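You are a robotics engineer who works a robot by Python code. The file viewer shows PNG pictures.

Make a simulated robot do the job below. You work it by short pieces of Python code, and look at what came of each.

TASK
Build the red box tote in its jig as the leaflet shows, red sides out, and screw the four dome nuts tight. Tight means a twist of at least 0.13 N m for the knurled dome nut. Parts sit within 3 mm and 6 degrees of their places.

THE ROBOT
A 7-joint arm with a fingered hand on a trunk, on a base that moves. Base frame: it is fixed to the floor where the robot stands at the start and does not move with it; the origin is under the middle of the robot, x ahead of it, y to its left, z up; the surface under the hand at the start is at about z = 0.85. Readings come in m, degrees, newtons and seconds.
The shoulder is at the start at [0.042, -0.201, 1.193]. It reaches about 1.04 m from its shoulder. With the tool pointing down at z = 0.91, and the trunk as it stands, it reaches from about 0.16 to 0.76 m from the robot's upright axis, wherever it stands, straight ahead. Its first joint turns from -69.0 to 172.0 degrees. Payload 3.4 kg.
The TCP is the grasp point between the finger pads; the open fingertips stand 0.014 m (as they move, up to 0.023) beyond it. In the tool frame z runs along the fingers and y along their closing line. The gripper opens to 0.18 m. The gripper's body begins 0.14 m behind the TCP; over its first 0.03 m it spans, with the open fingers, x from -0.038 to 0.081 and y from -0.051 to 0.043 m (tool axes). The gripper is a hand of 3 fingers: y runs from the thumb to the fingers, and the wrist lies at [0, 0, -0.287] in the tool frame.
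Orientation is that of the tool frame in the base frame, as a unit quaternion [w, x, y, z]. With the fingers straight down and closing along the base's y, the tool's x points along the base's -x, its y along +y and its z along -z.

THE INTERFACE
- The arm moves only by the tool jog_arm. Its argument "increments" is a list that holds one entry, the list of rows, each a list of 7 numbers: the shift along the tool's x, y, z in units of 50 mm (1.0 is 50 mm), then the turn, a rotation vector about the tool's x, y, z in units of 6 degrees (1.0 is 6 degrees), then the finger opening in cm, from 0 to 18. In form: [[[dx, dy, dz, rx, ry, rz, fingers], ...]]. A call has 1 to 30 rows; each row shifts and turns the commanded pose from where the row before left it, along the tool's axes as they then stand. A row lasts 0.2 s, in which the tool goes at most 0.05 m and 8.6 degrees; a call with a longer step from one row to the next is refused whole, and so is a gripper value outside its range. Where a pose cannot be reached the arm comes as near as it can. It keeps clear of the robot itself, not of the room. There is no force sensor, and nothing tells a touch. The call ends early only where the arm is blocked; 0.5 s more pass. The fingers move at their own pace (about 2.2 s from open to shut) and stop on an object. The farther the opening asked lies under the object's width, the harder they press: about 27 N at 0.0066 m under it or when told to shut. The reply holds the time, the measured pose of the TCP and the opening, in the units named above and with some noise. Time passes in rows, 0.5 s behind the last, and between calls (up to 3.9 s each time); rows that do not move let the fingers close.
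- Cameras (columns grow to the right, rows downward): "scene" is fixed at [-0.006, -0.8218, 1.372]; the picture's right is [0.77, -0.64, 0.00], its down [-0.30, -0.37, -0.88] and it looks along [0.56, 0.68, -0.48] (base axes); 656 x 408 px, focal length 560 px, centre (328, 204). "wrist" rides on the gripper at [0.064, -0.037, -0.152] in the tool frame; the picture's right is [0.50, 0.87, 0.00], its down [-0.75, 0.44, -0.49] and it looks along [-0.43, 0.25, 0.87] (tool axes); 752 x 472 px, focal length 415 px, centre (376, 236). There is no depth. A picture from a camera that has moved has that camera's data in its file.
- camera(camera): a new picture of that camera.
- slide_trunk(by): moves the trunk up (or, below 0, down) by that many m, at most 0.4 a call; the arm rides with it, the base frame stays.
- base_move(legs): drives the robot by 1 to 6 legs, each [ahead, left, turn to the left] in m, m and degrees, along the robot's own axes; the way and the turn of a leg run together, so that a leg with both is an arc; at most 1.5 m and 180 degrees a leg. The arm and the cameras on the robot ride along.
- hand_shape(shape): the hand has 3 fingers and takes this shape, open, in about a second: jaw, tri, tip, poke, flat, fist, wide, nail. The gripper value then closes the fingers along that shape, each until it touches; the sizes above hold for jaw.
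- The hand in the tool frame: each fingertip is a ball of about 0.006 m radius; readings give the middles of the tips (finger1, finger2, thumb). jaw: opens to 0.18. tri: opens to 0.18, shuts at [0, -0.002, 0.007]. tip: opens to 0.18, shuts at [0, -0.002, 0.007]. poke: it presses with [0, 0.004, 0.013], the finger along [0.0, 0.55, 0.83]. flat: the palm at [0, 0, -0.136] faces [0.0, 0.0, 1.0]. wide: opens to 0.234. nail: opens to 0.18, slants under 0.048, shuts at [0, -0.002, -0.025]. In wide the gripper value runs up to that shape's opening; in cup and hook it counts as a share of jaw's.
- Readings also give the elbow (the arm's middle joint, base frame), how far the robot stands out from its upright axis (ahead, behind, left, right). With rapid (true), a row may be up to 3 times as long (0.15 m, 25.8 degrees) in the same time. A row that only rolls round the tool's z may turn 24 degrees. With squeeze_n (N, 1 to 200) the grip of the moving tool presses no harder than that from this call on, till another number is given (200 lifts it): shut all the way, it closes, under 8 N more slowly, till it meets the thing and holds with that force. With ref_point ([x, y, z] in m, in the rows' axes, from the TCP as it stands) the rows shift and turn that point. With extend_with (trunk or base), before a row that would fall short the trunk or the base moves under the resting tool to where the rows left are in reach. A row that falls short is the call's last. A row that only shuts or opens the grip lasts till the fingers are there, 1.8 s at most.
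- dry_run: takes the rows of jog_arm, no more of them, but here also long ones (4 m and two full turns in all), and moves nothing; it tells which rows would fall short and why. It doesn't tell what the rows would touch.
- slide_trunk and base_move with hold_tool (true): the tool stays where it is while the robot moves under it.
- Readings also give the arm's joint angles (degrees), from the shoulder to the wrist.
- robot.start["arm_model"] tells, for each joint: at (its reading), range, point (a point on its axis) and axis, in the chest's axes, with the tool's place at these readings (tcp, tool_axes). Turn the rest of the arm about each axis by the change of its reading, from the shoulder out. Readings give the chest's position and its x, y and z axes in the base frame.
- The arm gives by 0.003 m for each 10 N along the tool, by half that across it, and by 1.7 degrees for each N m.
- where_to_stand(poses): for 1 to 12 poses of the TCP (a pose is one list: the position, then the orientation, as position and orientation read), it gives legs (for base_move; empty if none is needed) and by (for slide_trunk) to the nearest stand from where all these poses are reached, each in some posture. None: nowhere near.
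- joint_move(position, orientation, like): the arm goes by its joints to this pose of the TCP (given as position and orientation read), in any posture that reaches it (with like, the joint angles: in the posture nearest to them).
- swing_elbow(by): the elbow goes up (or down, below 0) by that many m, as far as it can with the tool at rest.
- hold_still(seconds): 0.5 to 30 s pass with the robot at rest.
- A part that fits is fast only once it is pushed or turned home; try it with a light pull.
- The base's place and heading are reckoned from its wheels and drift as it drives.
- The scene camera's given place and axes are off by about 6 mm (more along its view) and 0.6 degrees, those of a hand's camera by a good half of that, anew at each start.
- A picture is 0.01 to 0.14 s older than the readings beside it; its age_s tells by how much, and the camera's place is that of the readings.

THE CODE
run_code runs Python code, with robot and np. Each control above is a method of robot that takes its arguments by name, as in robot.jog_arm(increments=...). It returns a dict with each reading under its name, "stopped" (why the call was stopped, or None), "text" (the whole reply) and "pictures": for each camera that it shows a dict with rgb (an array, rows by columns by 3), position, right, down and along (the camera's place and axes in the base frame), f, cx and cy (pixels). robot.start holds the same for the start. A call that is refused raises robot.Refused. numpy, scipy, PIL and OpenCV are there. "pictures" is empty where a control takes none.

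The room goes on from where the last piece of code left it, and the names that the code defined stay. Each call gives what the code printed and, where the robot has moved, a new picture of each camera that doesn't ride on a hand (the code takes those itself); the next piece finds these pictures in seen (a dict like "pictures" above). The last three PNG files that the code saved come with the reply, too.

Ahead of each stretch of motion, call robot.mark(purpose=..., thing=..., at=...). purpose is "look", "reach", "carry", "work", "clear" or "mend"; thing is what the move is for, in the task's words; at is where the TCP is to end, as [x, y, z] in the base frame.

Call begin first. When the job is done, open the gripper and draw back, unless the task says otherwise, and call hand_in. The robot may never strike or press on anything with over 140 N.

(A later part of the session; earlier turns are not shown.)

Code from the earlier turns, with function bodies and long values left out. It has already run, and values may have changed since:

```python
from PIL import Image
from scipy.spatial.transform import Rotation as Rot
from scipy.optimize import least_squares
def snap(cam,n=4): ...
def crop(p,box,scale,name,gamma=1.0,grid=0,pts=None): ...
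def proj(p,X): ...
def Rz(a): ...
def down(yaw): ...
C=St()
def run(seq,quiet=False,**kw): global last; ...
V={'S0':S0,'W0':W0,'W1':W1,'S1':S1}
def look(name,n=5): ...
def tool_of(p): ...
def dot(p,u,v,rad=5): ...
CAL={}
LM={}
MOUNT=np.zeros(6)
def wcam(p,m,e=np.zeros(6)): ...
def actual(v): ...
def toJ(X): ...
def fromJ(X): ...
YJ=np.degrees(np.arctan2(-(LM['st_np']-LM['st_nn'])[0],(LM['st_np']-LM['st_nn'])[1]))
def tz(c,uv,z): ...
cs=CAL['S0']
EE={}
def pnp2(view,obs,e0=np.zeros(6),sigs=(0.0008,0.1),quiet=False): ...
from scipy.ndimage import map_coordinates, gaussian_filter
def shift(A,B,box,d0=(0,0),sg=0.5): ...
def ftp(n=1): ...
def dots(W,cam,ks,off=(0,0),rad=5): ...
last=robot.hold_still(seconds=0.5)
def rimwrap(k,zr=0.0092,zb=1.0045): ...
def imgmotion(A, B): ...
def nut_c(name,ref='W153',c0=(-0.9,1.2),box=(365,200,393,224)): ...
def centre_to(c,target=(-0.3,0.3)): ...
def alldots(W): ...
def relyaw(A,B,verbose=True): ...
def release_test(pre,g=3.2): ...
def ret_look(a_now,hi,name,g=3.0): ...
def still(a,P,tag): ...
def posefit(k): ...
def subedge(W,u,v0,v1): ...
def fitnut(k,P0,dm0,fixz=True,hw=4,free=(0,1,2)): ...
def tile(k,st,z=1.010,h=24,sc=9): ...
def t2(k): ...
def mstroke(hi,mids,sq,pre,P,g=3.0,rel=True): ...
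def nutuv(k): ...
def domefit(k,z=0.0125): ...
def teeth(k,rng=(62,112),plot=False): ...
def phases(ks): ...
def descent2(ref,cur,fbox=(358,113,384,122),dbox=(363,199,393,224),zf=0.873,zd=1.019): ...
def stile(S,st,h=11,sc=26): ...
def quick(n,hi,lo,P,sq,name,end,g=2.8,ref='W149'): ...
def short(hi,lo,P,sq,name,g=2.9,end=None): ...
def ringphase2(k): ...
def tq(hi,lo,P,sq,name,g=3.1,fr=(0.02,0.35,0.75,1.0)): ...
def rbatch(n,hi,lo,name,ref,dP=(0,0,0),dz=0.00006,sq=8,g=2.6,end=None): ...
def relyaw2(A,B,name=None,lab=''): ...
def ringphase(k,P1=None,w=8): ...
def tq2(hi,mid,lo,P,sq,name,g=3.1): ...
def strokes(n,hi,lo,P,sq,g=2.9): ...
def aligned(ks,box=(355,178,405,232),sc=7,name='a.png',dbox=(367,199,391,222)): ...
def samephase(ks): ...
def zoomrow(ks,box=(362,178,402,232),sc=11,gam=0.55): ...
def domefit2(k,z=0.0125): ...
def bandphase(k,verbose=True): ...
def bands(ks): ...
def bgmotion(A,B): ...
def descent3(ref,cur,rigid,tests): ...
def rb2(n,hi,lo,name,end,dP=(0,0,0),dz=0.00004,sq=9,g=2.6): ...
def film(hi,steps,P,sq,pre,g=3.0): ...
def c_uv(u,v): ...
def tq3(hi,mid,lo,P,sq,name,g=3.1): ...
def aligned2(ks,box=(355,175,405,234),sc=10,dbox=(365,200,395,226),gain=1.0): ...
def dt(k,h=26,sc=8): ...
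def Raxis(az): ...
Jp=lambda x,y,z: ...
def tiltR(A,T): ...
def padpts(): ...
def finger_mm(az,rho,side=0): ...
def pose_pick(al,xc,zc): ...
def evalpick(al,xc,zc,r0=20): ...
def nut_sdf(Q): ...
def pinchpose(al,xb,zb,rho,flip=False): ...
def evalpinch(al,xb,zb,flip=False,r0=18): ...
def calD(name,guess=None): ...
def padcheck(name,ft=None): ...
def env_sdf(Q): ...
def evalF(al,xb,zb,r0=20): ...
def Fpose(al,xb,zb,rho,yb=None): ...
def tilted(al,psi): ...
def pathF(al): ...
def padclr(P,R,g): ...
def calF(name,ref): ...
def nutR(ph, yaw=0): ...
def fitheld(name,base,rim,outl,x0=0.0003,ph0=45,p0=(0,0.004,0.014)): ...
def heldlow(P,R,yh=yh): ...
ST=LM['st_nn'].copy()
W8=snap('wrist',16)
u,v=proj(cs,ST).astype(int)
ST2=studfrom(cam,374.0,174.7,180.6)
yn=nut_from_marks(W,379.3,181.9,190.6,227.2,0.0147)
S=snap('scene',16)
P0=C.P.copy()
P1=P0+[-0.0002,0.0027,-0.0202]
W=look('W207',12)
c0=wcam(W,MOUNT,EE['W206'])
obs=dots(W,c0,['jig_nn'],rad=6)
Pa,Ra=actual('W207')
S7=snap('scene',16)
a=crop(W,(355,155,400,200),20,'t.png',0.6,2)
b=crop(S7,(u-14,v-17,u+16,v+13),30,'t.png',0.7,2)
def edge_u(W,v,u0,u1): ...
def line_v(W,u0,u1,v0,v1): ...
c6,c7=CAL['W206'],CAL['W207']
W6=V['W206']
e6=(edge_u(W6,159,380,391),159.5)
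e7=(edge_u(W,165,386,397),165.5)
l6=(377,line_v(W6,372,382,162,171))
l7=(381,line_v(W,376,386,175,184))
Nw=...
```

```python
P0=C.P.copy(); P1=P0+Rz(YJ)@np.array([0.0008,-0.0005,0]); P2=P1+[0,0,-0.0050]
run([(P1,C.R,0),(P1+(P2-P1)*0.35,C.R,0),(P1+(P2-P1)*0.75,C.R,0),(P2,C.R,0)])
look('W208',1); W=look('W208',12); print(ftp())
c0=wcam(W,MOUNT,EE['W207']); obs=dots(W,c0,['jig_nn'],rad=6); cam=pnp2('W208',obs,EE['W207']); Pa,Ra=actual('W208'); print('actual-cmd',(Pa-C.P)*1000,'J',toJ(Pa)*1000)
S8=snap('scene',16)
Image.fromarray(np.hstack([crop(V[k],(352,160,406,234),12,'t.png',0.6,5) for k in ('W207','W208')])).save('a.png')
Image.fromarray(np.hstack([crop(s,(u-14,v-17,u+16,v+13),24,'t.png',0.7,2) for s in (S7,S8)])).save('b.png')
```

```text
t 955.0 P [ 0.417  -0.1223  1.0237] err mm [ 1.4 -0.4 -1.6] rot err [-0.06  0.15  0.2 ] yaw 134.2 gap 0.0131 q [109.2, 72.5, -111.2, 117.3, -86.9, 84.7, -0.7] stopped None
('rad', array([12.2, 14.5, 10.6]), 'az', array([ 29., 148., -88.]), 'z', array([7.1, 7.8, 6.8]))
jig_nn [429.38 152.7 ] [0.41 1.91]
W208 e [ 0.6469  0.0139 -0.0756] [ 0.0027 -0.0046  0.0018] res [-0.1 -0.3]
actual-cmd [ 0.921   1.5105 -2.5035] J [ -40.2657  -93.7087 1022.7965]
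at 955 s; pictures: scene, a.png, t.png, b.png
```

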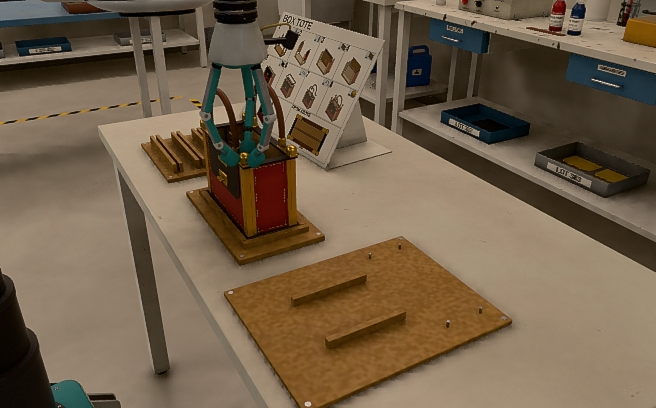

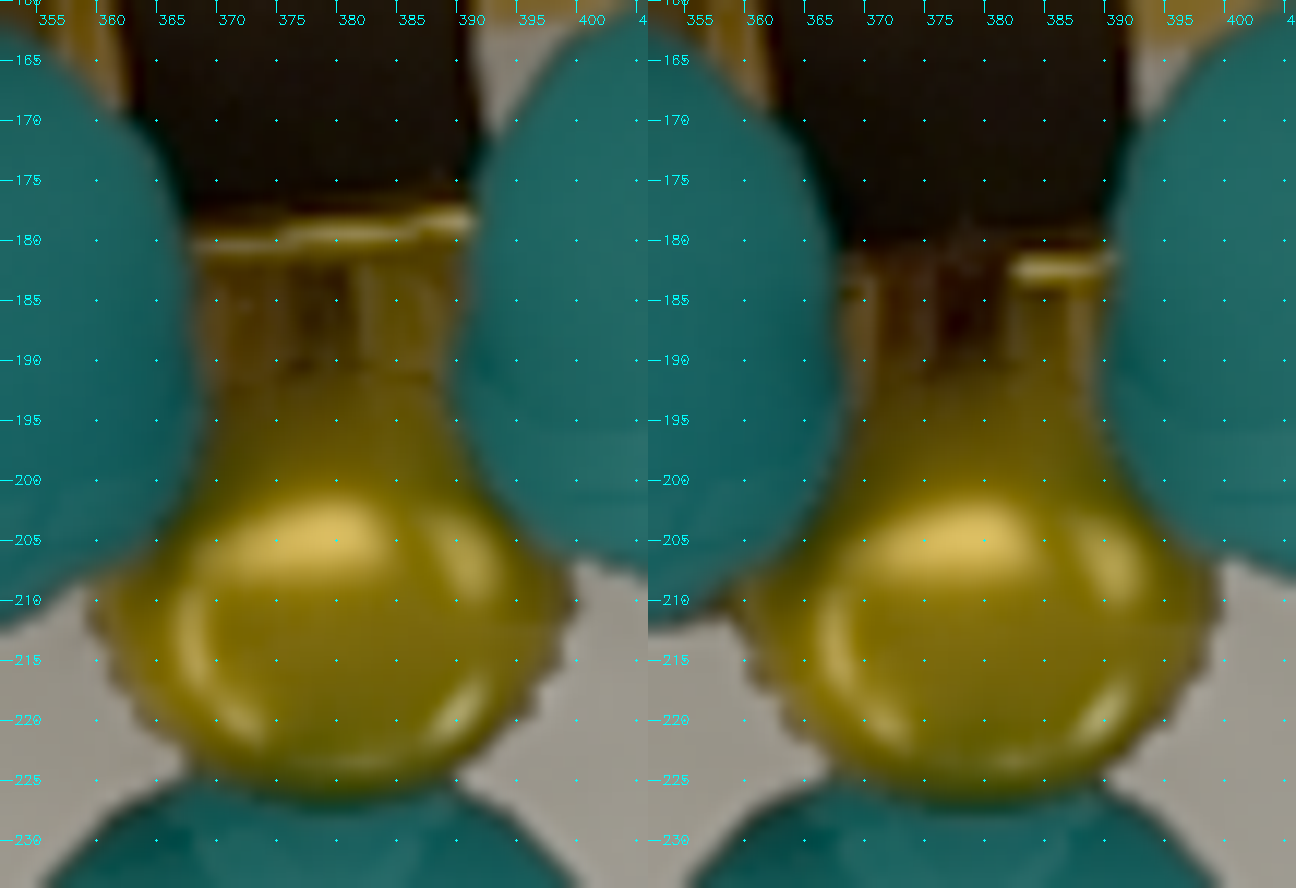

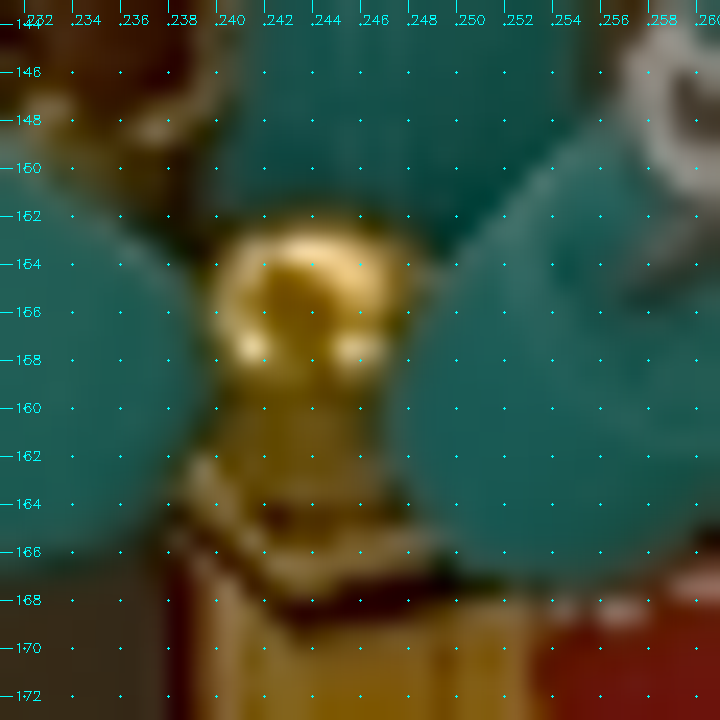

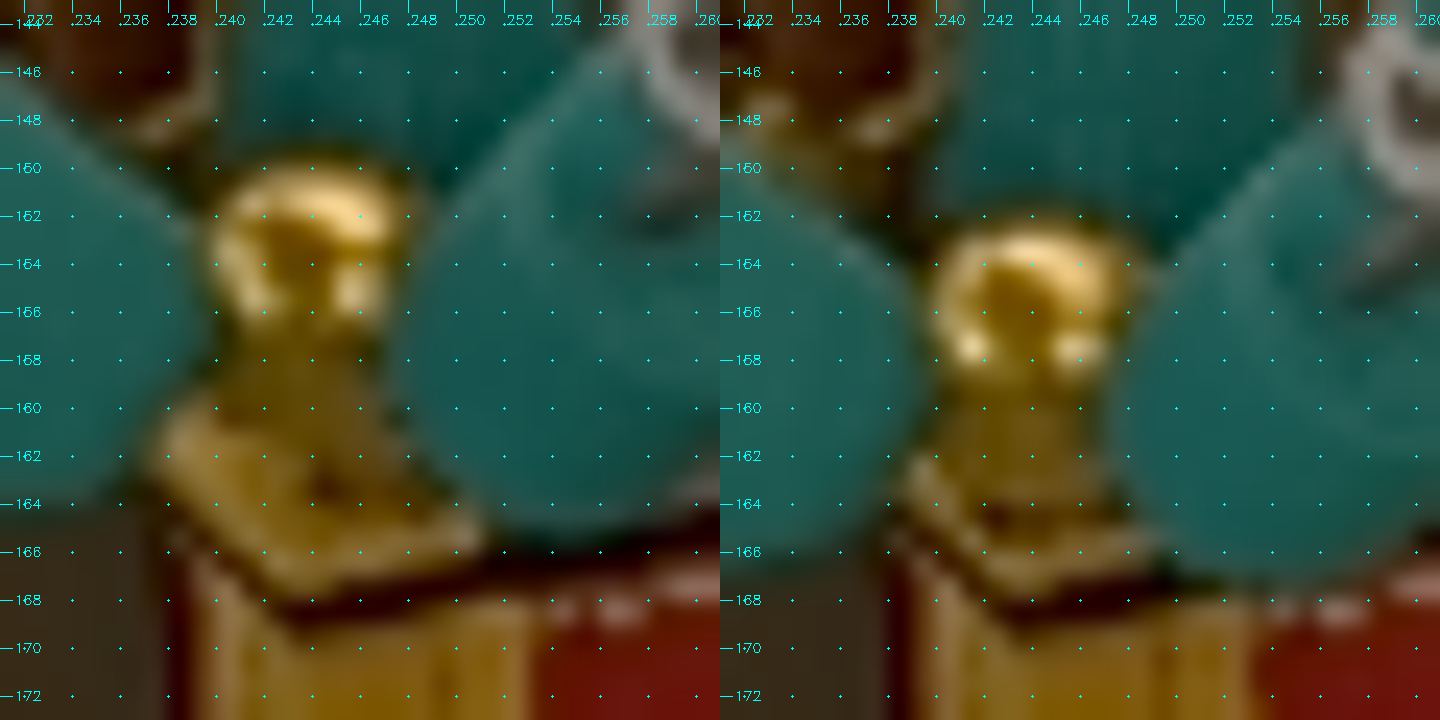

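```python
PD=C.P+[0,0,-0.0015]; P0=C.P.copy()
robot.mark(purpose='work',thing='screw the fourth dome nut down',at=[float(x) for x in PD])
run([(P0+(PD-P0)*min(1,f*2.2+0.3),down(134-50*f),0) for f in (0.03,0.2,0.45,0.7,0.92,1.0)],squeeze_n=8)
look('W209',1); look('W209',4); print(ftp())
run([(PD,down(84),2.8)])
look('W210',1); W=look('W210',6); print(ftp())
relyaw2(V['W209'],V['W210'])
Image.fromarray(np.hstack([crop(V[k],(352,160,406,234),12,'t.png',0.6,5) for k in ('W209','W210')])).save('a.png')
S9=snap('scene',10); crop(S9,(u-20,v-20,u+22,v+16),22,'b.png',0.7,2)
```

```text
t 956.8 P [ 0.4182 -0.1225  1.0232] err mm [ 2.6 -0.6 -0.6] rot err [0.   0.   0.25] yaw 84.2 gap 0.013 q [108.8, 72.5, -111.1, 117.1, -87.2, 84.4, 49.0] stopped None
('rad', array([12.2, 14.1, 10.6]), 'az', array([ 29., 142., -88.]), 'z', array([7.1, 7.3, 6.8]))
t 958.0 P [ 0.4174 -0.1217  1.0212] err mm [ 1.8  0.2 -2.6] rot err [-0.01 -0.16  0.25] yaw 84.2 gap 0.0301 q [108.6, 72.5, -111.2, 117.3, -87.4, 84.2, 49.1] stopped None
('rad', array([20.7, 19.8, 21. ]), 'az', array([ 30., 148., -91.]), 'z', array([7.4, 6.9, 6.9]))
 3498 dP [-1.15 -0.27 -1.6 ] drot [ 0.113 -0.442 -0.129] mad 0.85 -> twist 0.07 Nm
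at 958 s; pictures: scene, t.png, a.png, b.png
```

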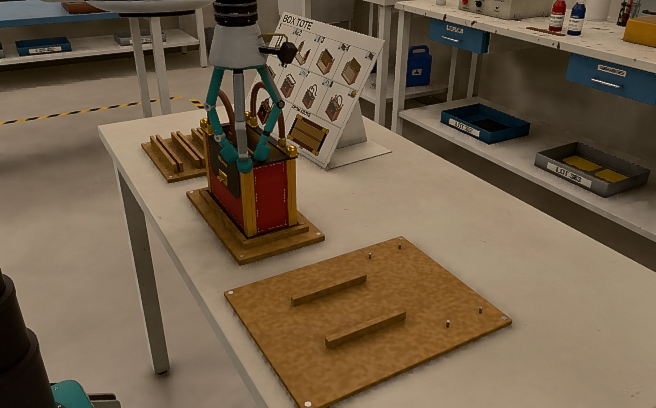

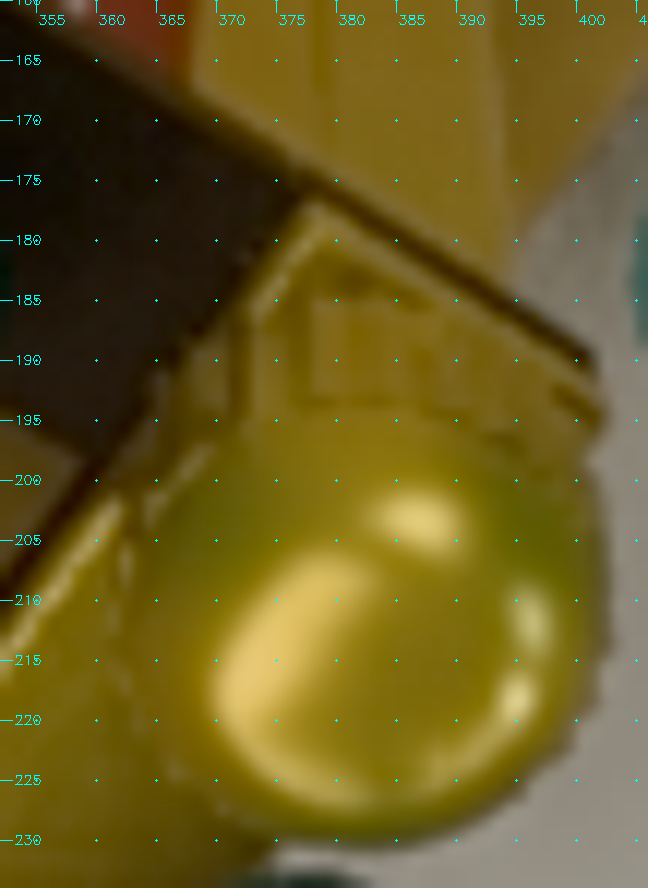

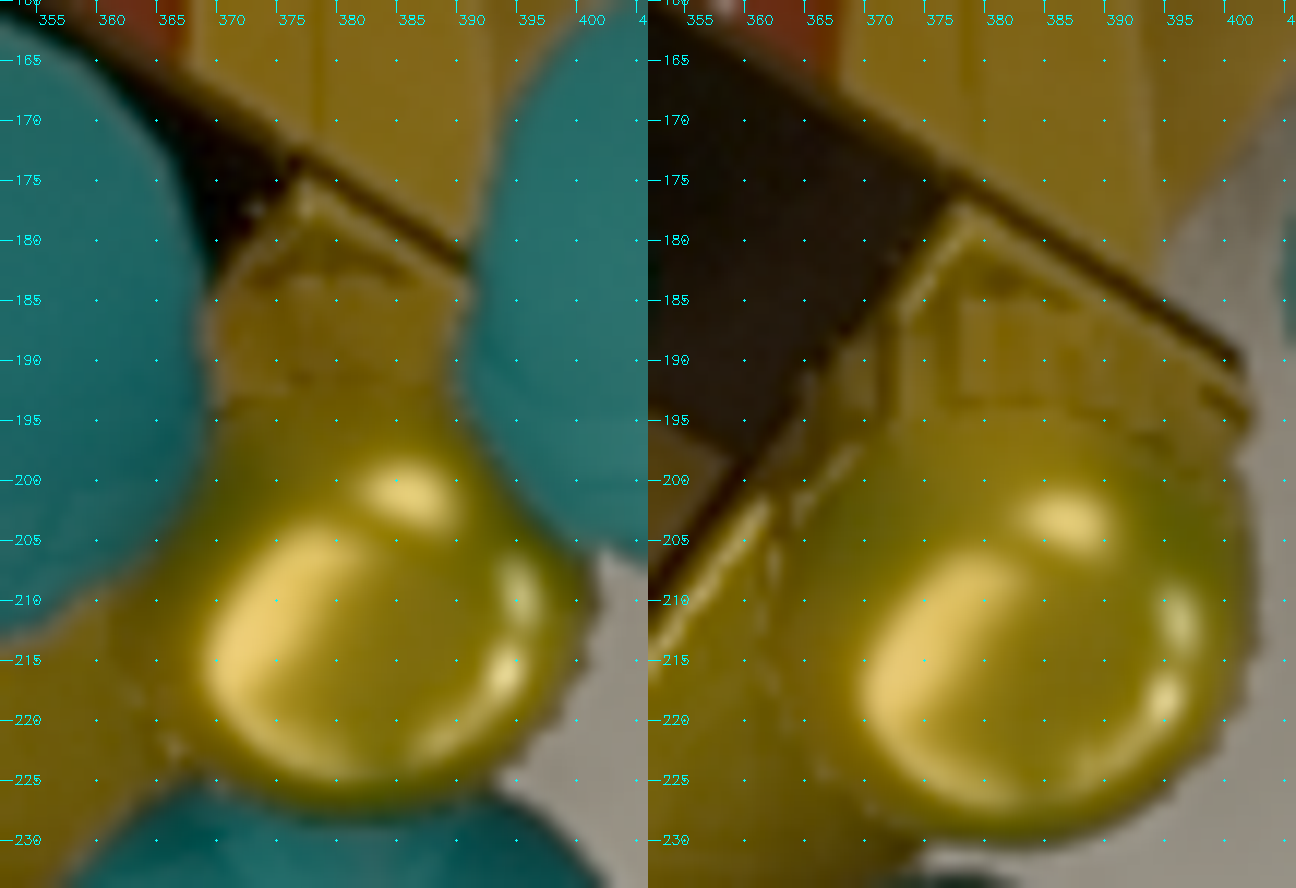

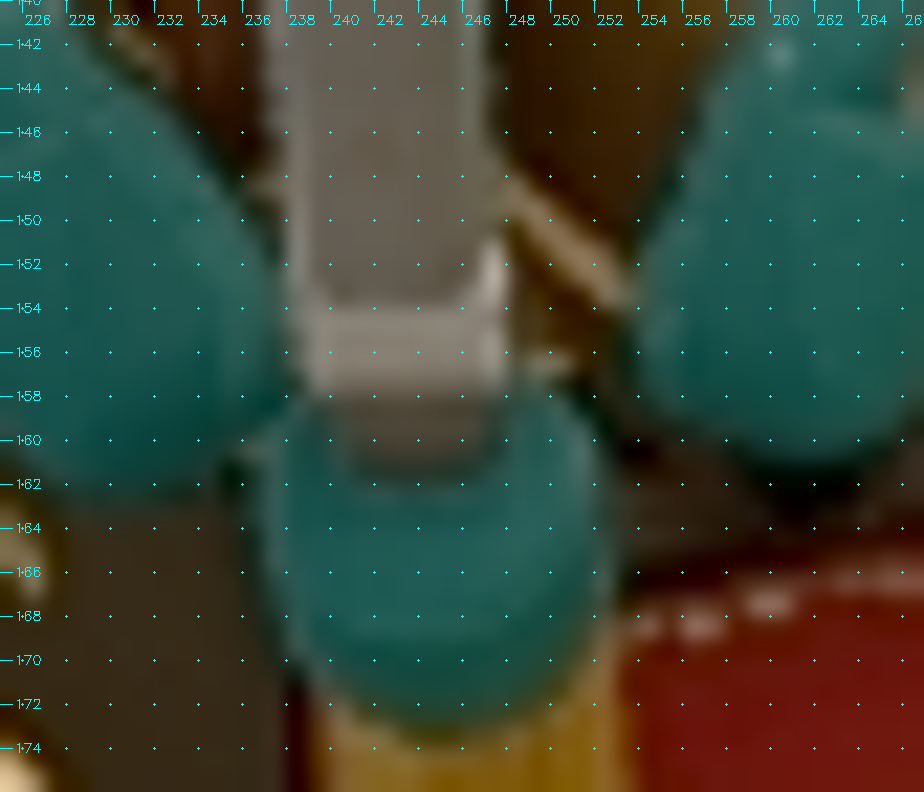

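```python
PD=C.P+[-0.0007,0,0.0002]
for i in range(3):
    tq3(134,90,86,PD,12,'D%d'%i,g=3.1)
    print('   err',((np.array(last['position'])-PD)*1000).round(1))
bands(['W210','D0r','D1r','D2r'])
```

```text
D0f psi 90.0 lag 0.24 0.24 err [ 2.2  0.2 -2.6] R 12.9 centre [-0.7  1.9] gaps [130. 124. 106.] side [-0.2 -1.2  0.3] j7+psi 133.3
D0g psi 86.0 lag 0.44 0.48 err [ 2.7  0.  -2.5] R 12.3 centre [-0.3  2.1] gaps [139. 110. 111.] side [-0.5 -0.1 -1. ] j7+psi 133.0
  release dq [0.  0.2 0.1 0.2 0.1 0.1 0.1] rad [21.6 22.  21.4]  3147 dP [-0.92  1.18  0.38] drot [-0.044  0.08   0.039] mad 1.18 -> twist 0.02 Nm
   err [ 1.5  0.6 -1.7]
D1f psi 90.0 lag 0.24 0.25 err [ 2.4  0.7 -1.1] R 12.2 centre [-1.6  1.4] gaps [133. 130.  97.] side [-1.  -0.7  0.3] j7+psi 133.3
D1g psi 86.0 lag 0.35 0.42 err [ 2.4  0.4 -1.4] R 12.4 centre [-0.9  2.2] gaps [140. 121. 100.] side [-1.1 -0.7  0.1] j7+psi 133.1
  release dq [-0.1  0.   0.   0.   0.  -0.1  0. ] rad [21.5 21.5 22. ]  3128 dP [ 0.84  1.13 -0.67] drot [-0.035  0.228  0.011] mad 0.81 -> twist 0.04 Nm
   err [ 2.7  1.3 -2.1]
D2f psi 90.0 lag 0.16 0.11 err [ 0.6 -0.6 -2.9] R 12.3 centre [-1.2  0.7] gaps [121. 134. 104.] side [ 0.1 -0.8  1. ] j7+psi 133.5
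D2g psi 86.0 lag 0.03 0.06 err [ 0.2 -0.8 -2.9] R 12.5 centre [-1.5  0.8] gaps [120. 137. 102.] side [ 0.1 -1.2  1. ] j7+psi 133.5
  release dq [-0.1 -0.1  0.1  0.   0.1 -0.1 -0.1] rad [22.3 20.5 22.5]  3073 dP [0.5  1.52 0.26] drot [0.106 0.033 0.127] mad 0.86 -> twist -0.02 Nm
   err [ 1.8  0.7 -1.2]
W210 psi 84.0 world 12.6 tool 6.6 amp 0.058 span 110 c [-0.29  2.42] dr 0.51 n 25
D0r psi 86.0 world 5.4 tool 1.4 amp 0.059 span 110 c [1.   0.94] dr 0.16 n 26
D1r psi 86.0 world 12.7 tool 8.7 amp 0.074 span 110 c [0.09 1.87] dr 0.80 n 25
D2r psi 86.0 world 9.7 tool 5.7 amp 0.054 span 110 c [0.26 1.33] dr 0.20 n 21
at 975 s; pictures: scene, t.png, a.png
```

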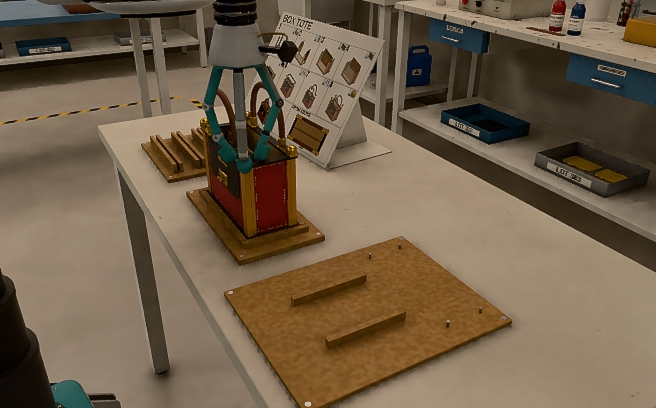

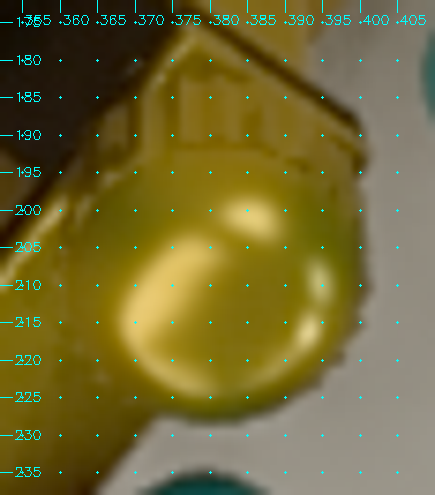

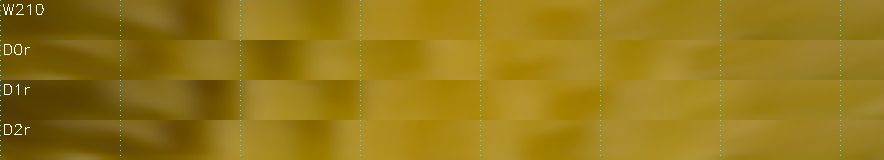

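```python
def dz4(ref,cur):
    A,B=V[ref],V[cur]; best=None
    for du in (-3,0,3):
        for dv in (-3,0,3):
            d,q=shift(A,B,(364,160,396,178),d0=np.array([du,dv],float))
            if best is None or q>best[1]: best=(d,q)
    d1,q1=best; d2,q2=shift(A,B,(367,197,398,224),d0=d1+[0,-1])
    print(cur,'tab',np.round(d1,2),round(q1,2),'dome',np.round(d2,2),round(q2,2),'descent ~%.2f mm'%(-(d2[1]-d1[1]*1.08)/1.0))
def run4(n,name,sq=9,dz=-0.0003,dP=(0,0,0),g=2.7):
    global PD
    PD=PD+np.array(dP)+[0,0,dz]; strokes(n,136,84,PD,sq,g); look(name,1); look(name,5); dz4('W210',name); bandphase(name)
    Image.fromarray(np.hstack([crop(V[k],(352,160,406,234),12,'t.png',0.6,5) for k in ('W210',name)])).save('a.png')
run4(6,'D3')
```

```text
983.5 err [ 1.4  1.1 -2.7] [19.2 19.6 20.3]
991.8 err [ 3.4 -1.2 -2.3] [19.  19.6 19.2]
1000.3 err [ 2.4  1.5 -1.8] [20.4 19.5 20.2]
D3 tab [-1.41 -3.19] 1.0 dome [-1.44 -4.18] 1.0 descent ~0.74 mm
D3 psi 84.0 world 0.1 tool 9.1 amp 0.030 span 110 c [0.98 1.69] dr -0.63 n 25
at 1000 s; pictures: scene, t.png, a.png
```

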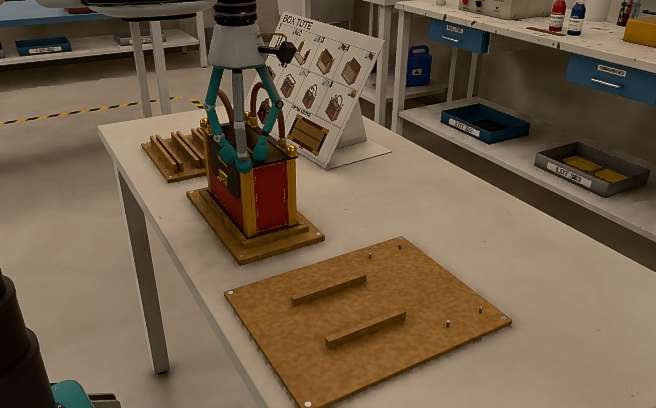

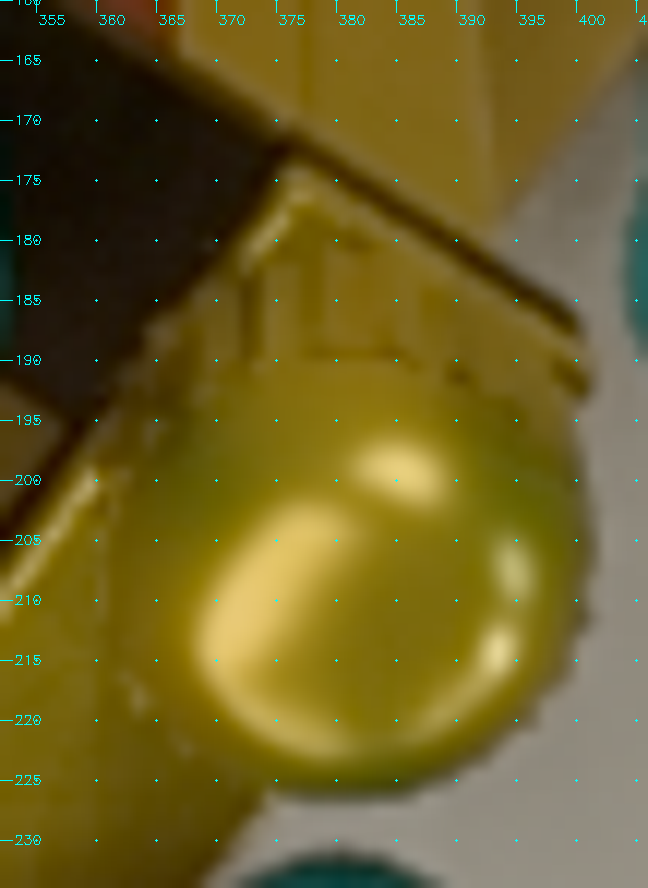

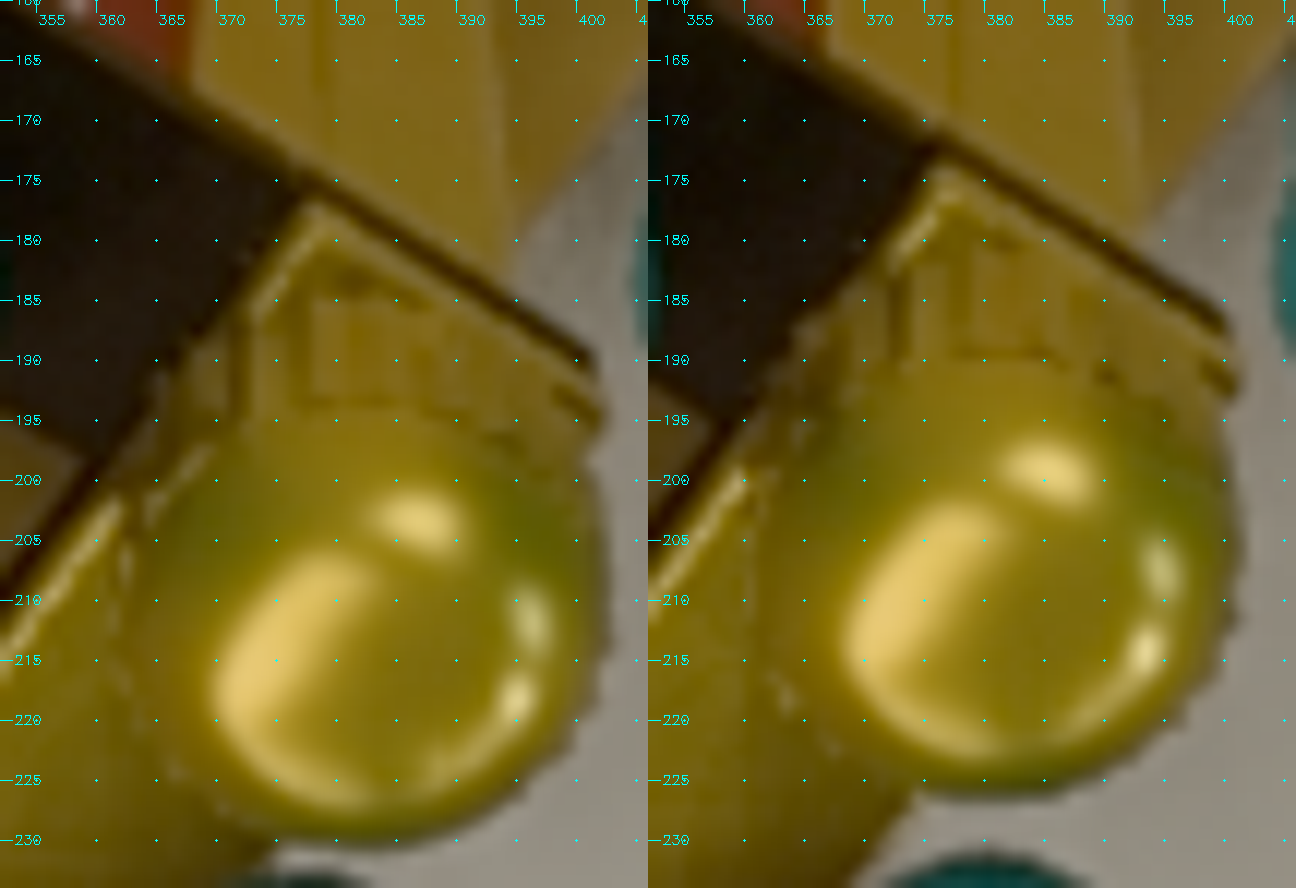

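```python
run4(8,'D4',dz=-0.0008)
```

```text
1009.0 err [ 1.6  0.4 -3. ] [19.2 19.5 19.5]
1017.1 err [ 1.2 -0.3 -2.2] [20.7 20.5 19.8]
1025.2 err [ 1.2 -0.4 -2.7] [19.9 19.8 19.2]
1033.4 err [ 0.9  0.2 -3.8] [20.1 19.8 20.2]
D4 tab [-2.18 -1.69] 1.0 dome [-2.56 -3.04] 1.0 descent ~1.22 mm
D4 psi 84.0 world 13.1 tool 7.1 amp 0.046 span 110 c [0.36 0.79] dr 0.39 n 24
at 1033 s; pictures: scene, t.png, a.png
```

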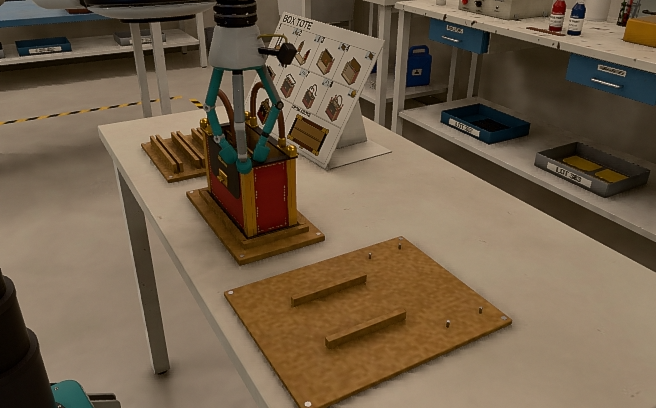

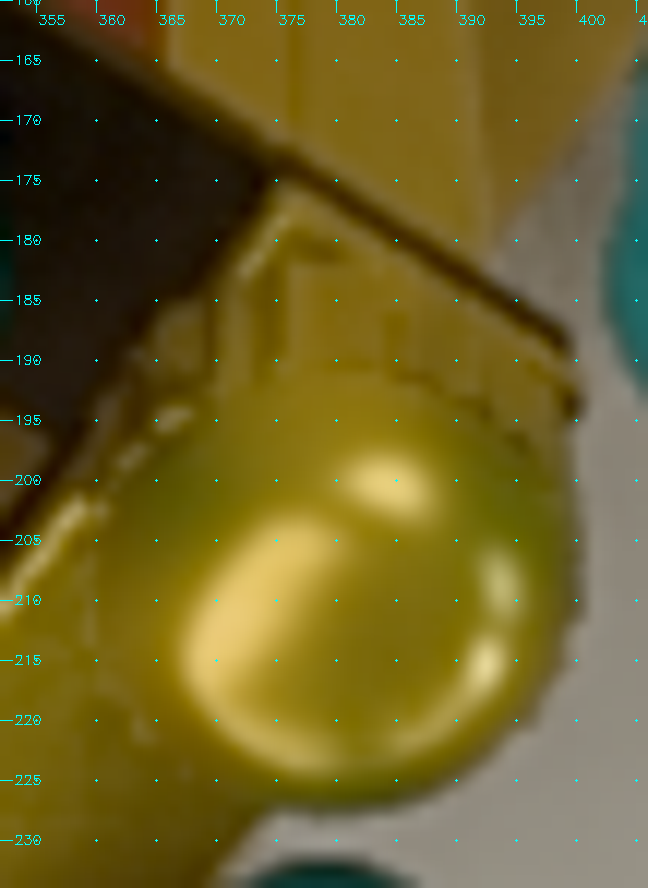

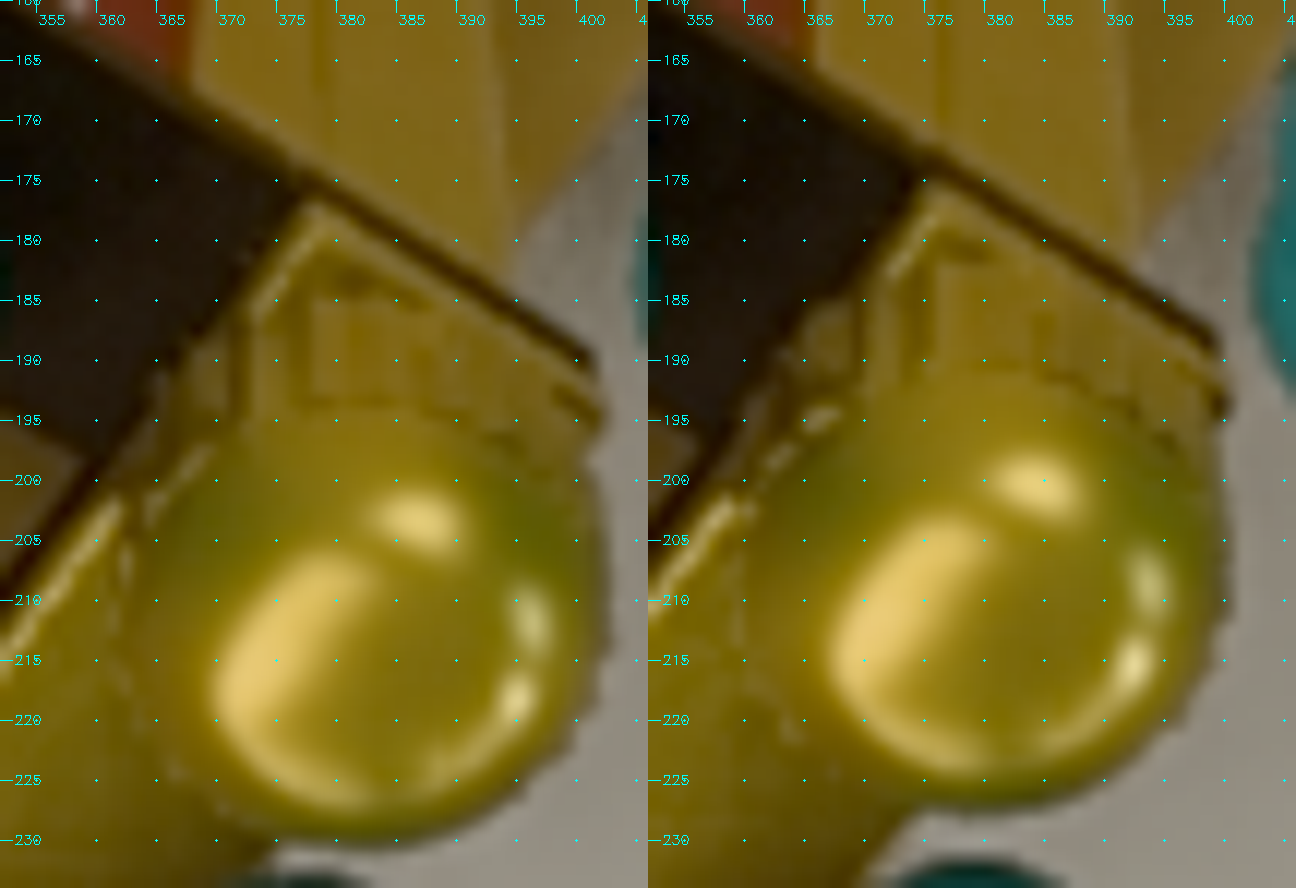

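```python
PD=PD+[0,0,-0.0002]
T=film(134,[124,114,104,94,84],PD,11,'D5',g=3.0)
```

```text
psi 134 lag 0.1 0.21 err [ 2.   0.1 -2.7] R 12.9 centre [-0.8  1.2] gaps [128. 124. 107.] side [-0.6 -0.8 -0. ] z [7.  6.8 6.6] j7+psi 133.4
psi 124 lag 0.31 0.25 err [ 1.6  0.1 -2.4] R 12.7 centre [-0.2  1. ] gaps [119. 125. 116.] side [ 0.3 -1.6 -0. ] z [7.2 7.  6.6] j7+psi 133.3
psi 114 lag 0.5 0.52 err [ 1.7  0.1 -2.5] R 12.5 centre [-0.6  0.7] gaps [120. 128. 111.] side [-0.4 -1.6 -0. ] z [6.7 7.  6.6] j7+psi 133.0
psi 104 lag 0.22 0.09 err [ 1.5  0.4 -2.5] R 12.4 centre [0.4 1. ] gaps [119. 118. 123.] side [ 1.2 -0.7  0.3] z [7.3 6.9 7.2] j7+psi 133.5
psi 94 lag 0.21 0.21 err [ 2.4  0.9 -2.6] R 12.9 centre [0.2 0.5] gaps [115. 131. 115.] side [-0.4 -2.4  0.7] z [7.4 7.  7.7] j7+psi 133.6
psi 84 lag 0.57 0.56 err [ 0.6 -0.3 -2.8] R 12.7 centre [0.6 0.3] gaps [116. 132. 112.] side [-1.7 -3.1  0.7] z [6.8 6.6 7.7] j7+psi 133.0
 3113 dP [-0.65  5.4  -1.63] drot [-1.7   -0.382 -0.164] mad 0.89 -> twist 0.30 Nm
D5o psi 134.0 world 14.8 tool 13.8 amp 0.038 span 110 c [-0.23  1.14] dr 0.85 n 31
D50 psi 134.0 world 8.4 tool 7.4 amp 0.119 span 44 c [0.07 0.99] dr 0.92 n 29
D51 psi 124.0 world 3.0 tool 7.0 amp 0.129 span 49 c [1.13 0.05] dr 0.47 n 23
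D52 psi 114.0 world 0.4 tool 9.4 amp 0.031 span 50 c [0.59 1.74] dr -0.80 n 28
D53 psi 104.0 world 6.8 tool 5.8 amp 0.095 span 64 c [1.32 1.68] dr -0.30 n 30
D54 psi 94.0 world 6.3 tool 10.3 amp 0.083 span 56 c [ 0.76 -0.16] dr -0.34 n 27
D55 psi 84.0 world 7.2 tool 1.2 amp 0.029 span 46 c [-0.28 -0.25] dr -1.13 n 23
D5r psi 84.0 world 0.6 tool 9.6 amp 0.041 span 110 c [1.12 0.63] dr 0.40 n 26
at 1042 s; pictures: scene, a.png
```

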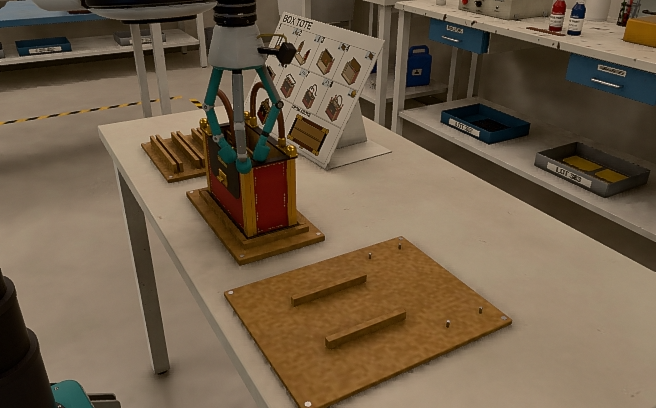

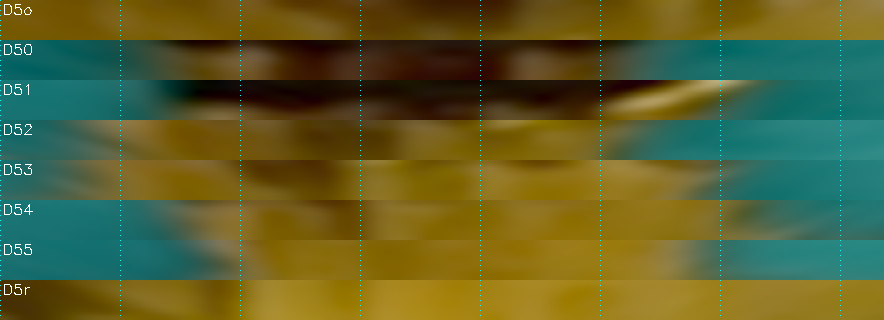

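```python
ims=[crop(V[k],(355,176,405,232),8.5,'t.png',0.55) for k in T]
Image.fromarray(np.vstack([np.hstack(ims[:4]),np.hstack(ims[4:])])).save('a.png')
dz4('W210','D5r')
```

```text
D5r tab [-1.9 -3.2] 1.0 dome [-2.06 -4.63] 1.0 descent ~1.17 mm
at 1042 s; pictures: t.png, a.png
```

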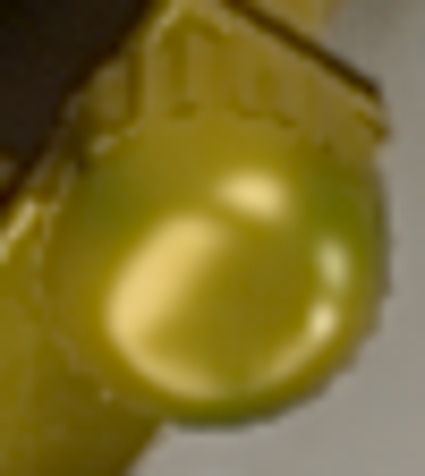

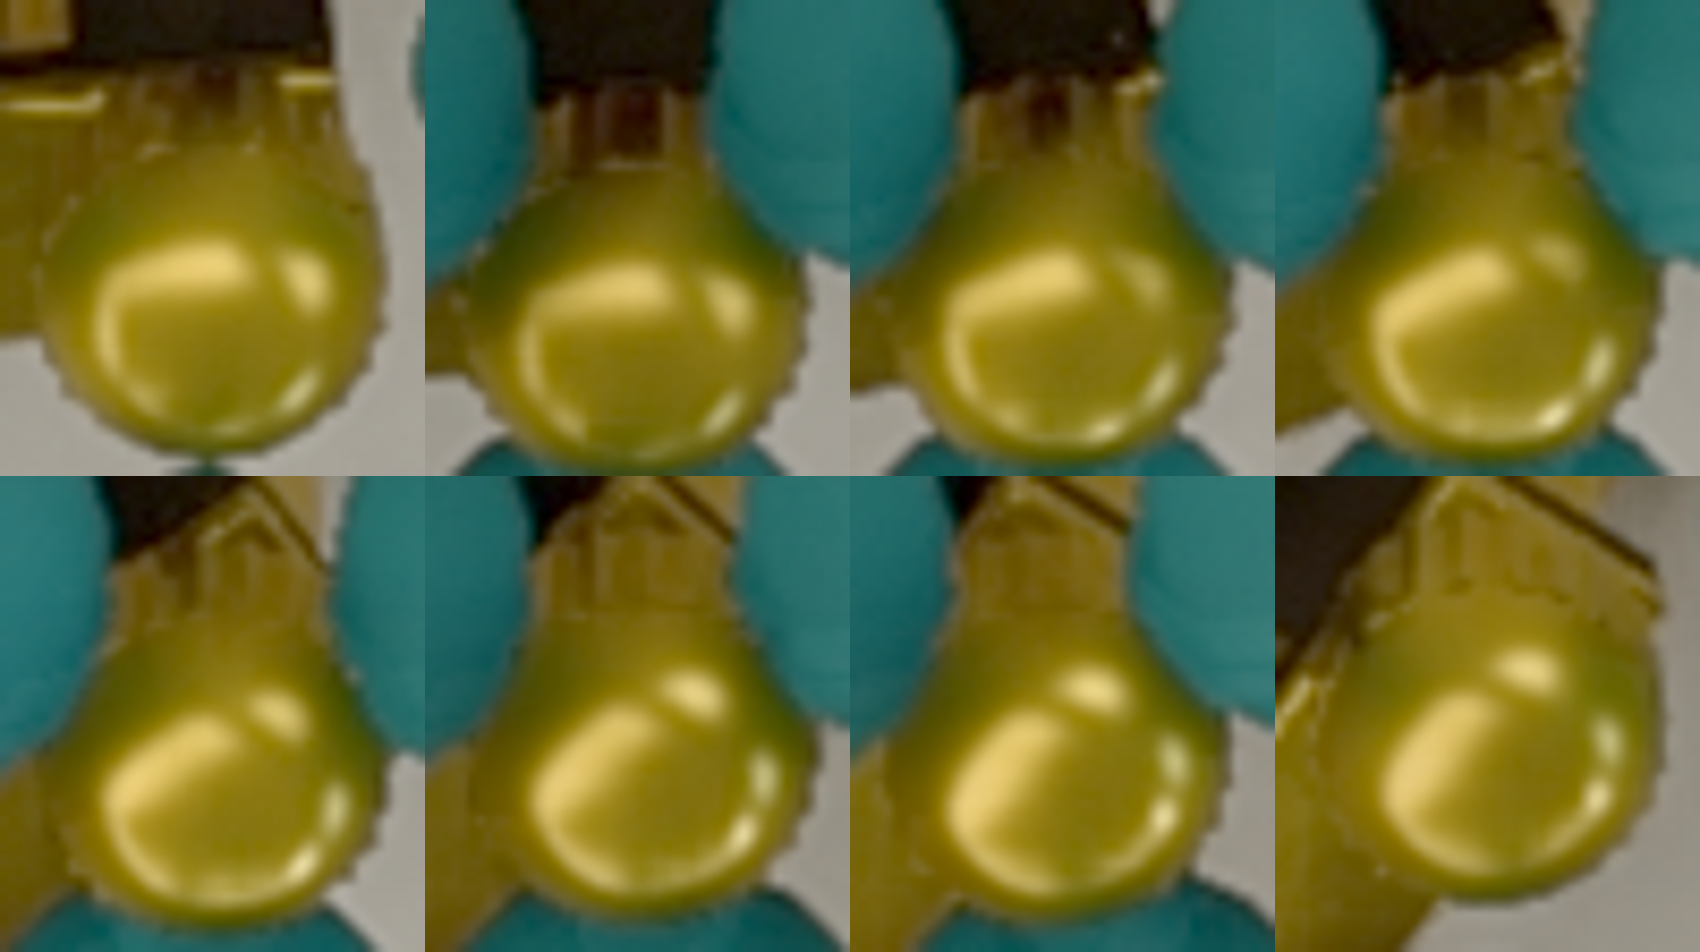

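```python
relyaw2(V['D55'],V['D5r'],'b.png')
crop(V['D5r'],(0,0,752,472),1.6,'a.png',0.7)
```

```text
3113 dP [-0.65  5.4  -1.63] drot [-1.7   -0.382 -0.164] mad 0.89 -> twist 0.30 Nm
at 1042 s; pictures: b.png, a.png
```

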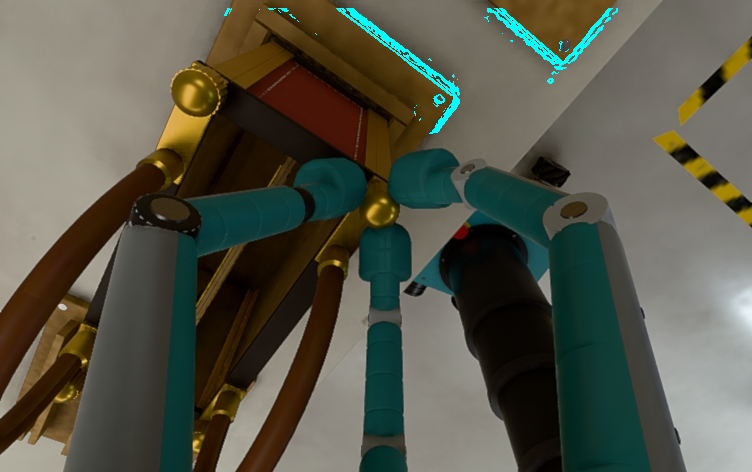

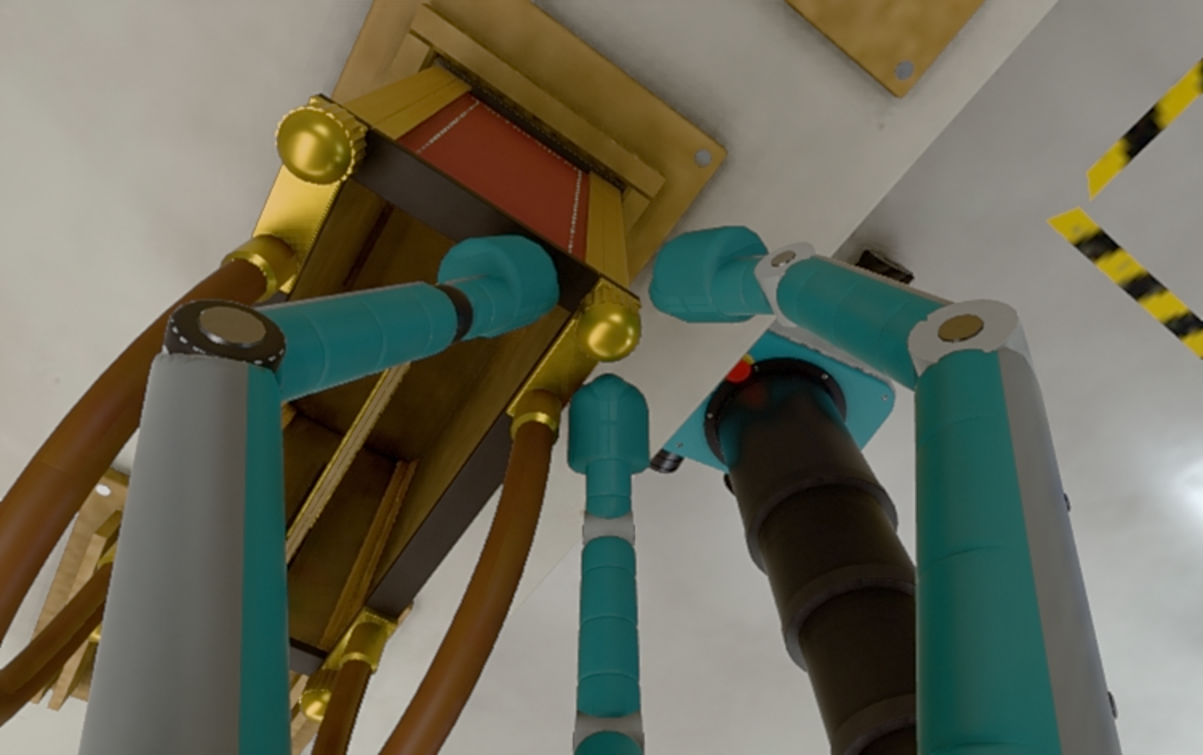

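```python
from scipy.ndimage import spline_filter
def relyaw3(a,b,name=None):
    A,B=V[a],V[b]; ga=gaussian_filter(A['rgb'].mean(2),0.8); gb=gaussian_filter(B['rgb'].mean(2),0.8); cam=wcam(A,MOUNT)
    P0,R0=tool_of(A); P1,R1=tool_of(B); e1=np.r_[P1-P0,Rot.from_matrix(R1@R0.T).as_rotvec()]
    gy,gx=np.gradient(ga); g=np.hypot(gx,gy); g[:6]=g[-6:]=0; g[:,:6]=g[:,-6:]=0
    vv,uu=np.nonzero(g>2.5); d=cam['along']+np.outer((uu+.5-cam['cx'])/cam['f'],cam['right'])+np.outer((vv+.5-cam['cy'])/cam['f'],cam['down'])
    def on(z): return cam['position']+d*((z-cam['position'][2])/d[:,2])[:,None]
    Xt=on(0.86); Jt=(Xt-fromJ([0,0,0]))@Rz(YJ)*1000; X=Xt.copy()
    board=(Jt[:,1]<-190)&(Jt[:,0]>-140)&(vv<140)&(uu>400); jig=(Jt[:,1]<-124)&(Jt[:,1]>-148)&(np.abs(Jt[:,0])<88)&(vv<135)
    tape=(uu>645)&(vv<230)&(Jt[:,0]<-185)&(vv<0.9*(uu-645)+165); X[tape]=on(0.0)[tape]
    rack=(uu<52)&(vv>345+(uu-20)*(-1.4)+8)&(vv<385)&(uu>22)&(Jt[:,1]>200)&False
    base=(uu>420)&(uu<520)&(vv>232)&(vv<300)&False
    sel=np.nonzero(board|jig|tape)[0]; grp=np.where(tape,1,0)[sel]; X=X[sel]; vs,us=vv[sel],uu[sel]; I0=ga[vs,us]; sp=spline_filter(gb)
    def f(e):
        U=proj(wcam(A,MOUNT,e[:6]),X); return np.r_[(map_coordinates(sp,[U[:,1]-.5,U[:,0]-.5],order=3,prefilter=False,mode='nearest')*(1+e[6])-I0)/2.0]
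    s=least_squares(f,np.r_[e1,0],x_scale=0.001,loss='soft_l1',max_nfev=30); r=np.degrees(s.x[3:6]); dP=s.x[:3]*1000
    print(a,b,len(X),grp.sum(),'dP',dP.round(2),'drot',r.round(3),'read',(e1[:3]*1000).round(1),np.degrees(e1[3:]).round(2),'mad',np.median(np.abs(s.fun)).round(2),'-> raw %.2f, corrected %.2f Nm'%(-r[2]/1.7,-(r[2]-0.065*dP[1])/1.7))
    if name:
        im=np.clip(A['rgb'],0,255).astype(np.uint8).copy(); im[vs,us]=(0,255,255); Image.fromarray(im).save(name)
    return r,dP
for a,b in (('W209','W210'),('D0g','D0r'),('D1g','D1r'),('D2g','D2r'),('D55','D5r')): relyaw3(a,b,'b.png')
```

```text
W209 W210 6409 2725 dP [-0.08  0.11 -2.44] drot [-0.005 -0.027 -0.054] read [-0.1  0.5 -4.5] [-0.15 -0.03 -0.09] mad 0.44 -> raw 0.03, corrected 0.04 Nm
D0g D0r 6484 2929 dP [-1.51  0.99  0.23] drot [ 0.032 -0.003  0.019] read [-0.7  0.6  0.6] [ 0.03 -0.01  0.03] mad 0.59 -> raw -0.01, corrected 0.03 Nm
D1g D1r 6271 2883 dP [ 0.16  0.92 -0.32] drot [0.037 0.011 0.011] read [-0.3  0.9 -2.4] [-0.02  0.08 -0.1 ] mad 0.4 -> raw -0.01, corrected 0.03 Nm
D2g D2r 6452 2937 dP [0.85 1.55 0.88] drot [ 0.07  -0.006  0.07 ] read [0.2 1.2 0.1] [-0.05 -0.03  0.14] mad 0.45 -> raw -0.04, corrected 0.02 Nm
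D55 D5r 6192 2737 dP [0.14 0.69 0.81] drot [ 0.007 -0.056 -0.162] read [0.7 0.  0.7] [-0.04  0.   -0.06] mad 0.4 -> raw 0.10, corrected 0.12 Nm
at 1042 s; pictures: b.png
```

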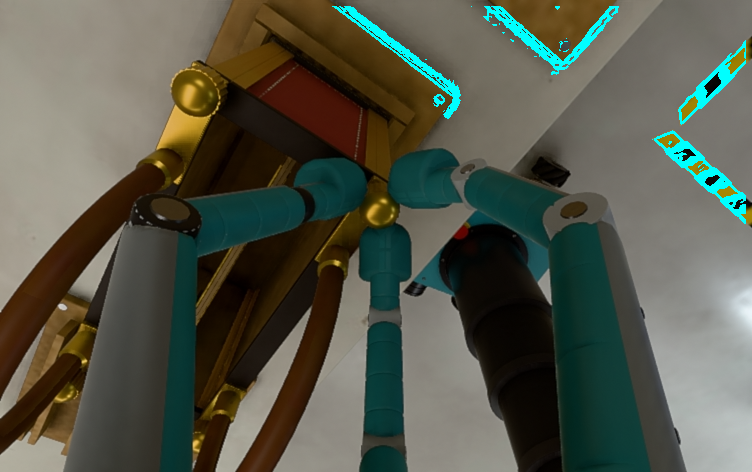

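```python
run([(PD,down(84+50*f),3.0) for f in (0.2,0.5,0.8,1.0)],quiet=True)
look('D6o',1); W=look('D6o',12); S10=snap('scene',20)
Image.fromarray(np.hstack([crop(s,(u-14,v-14,u+16,v+13),28,'t.png',0.7,2) for s in (S8,S10)])).save('b.png')
Image.fromarray(np.hstack([crop(V[k],(352,168,406,236),14,'t.png',0.6,2) for k in ('D6o','D5r')])).save('a.png')
crop(S10,(195,105,310,180),12,'c.png',0.7,5)
```

```text
at 1043 s; pictures: scene, t.png, a.png, c.png
```

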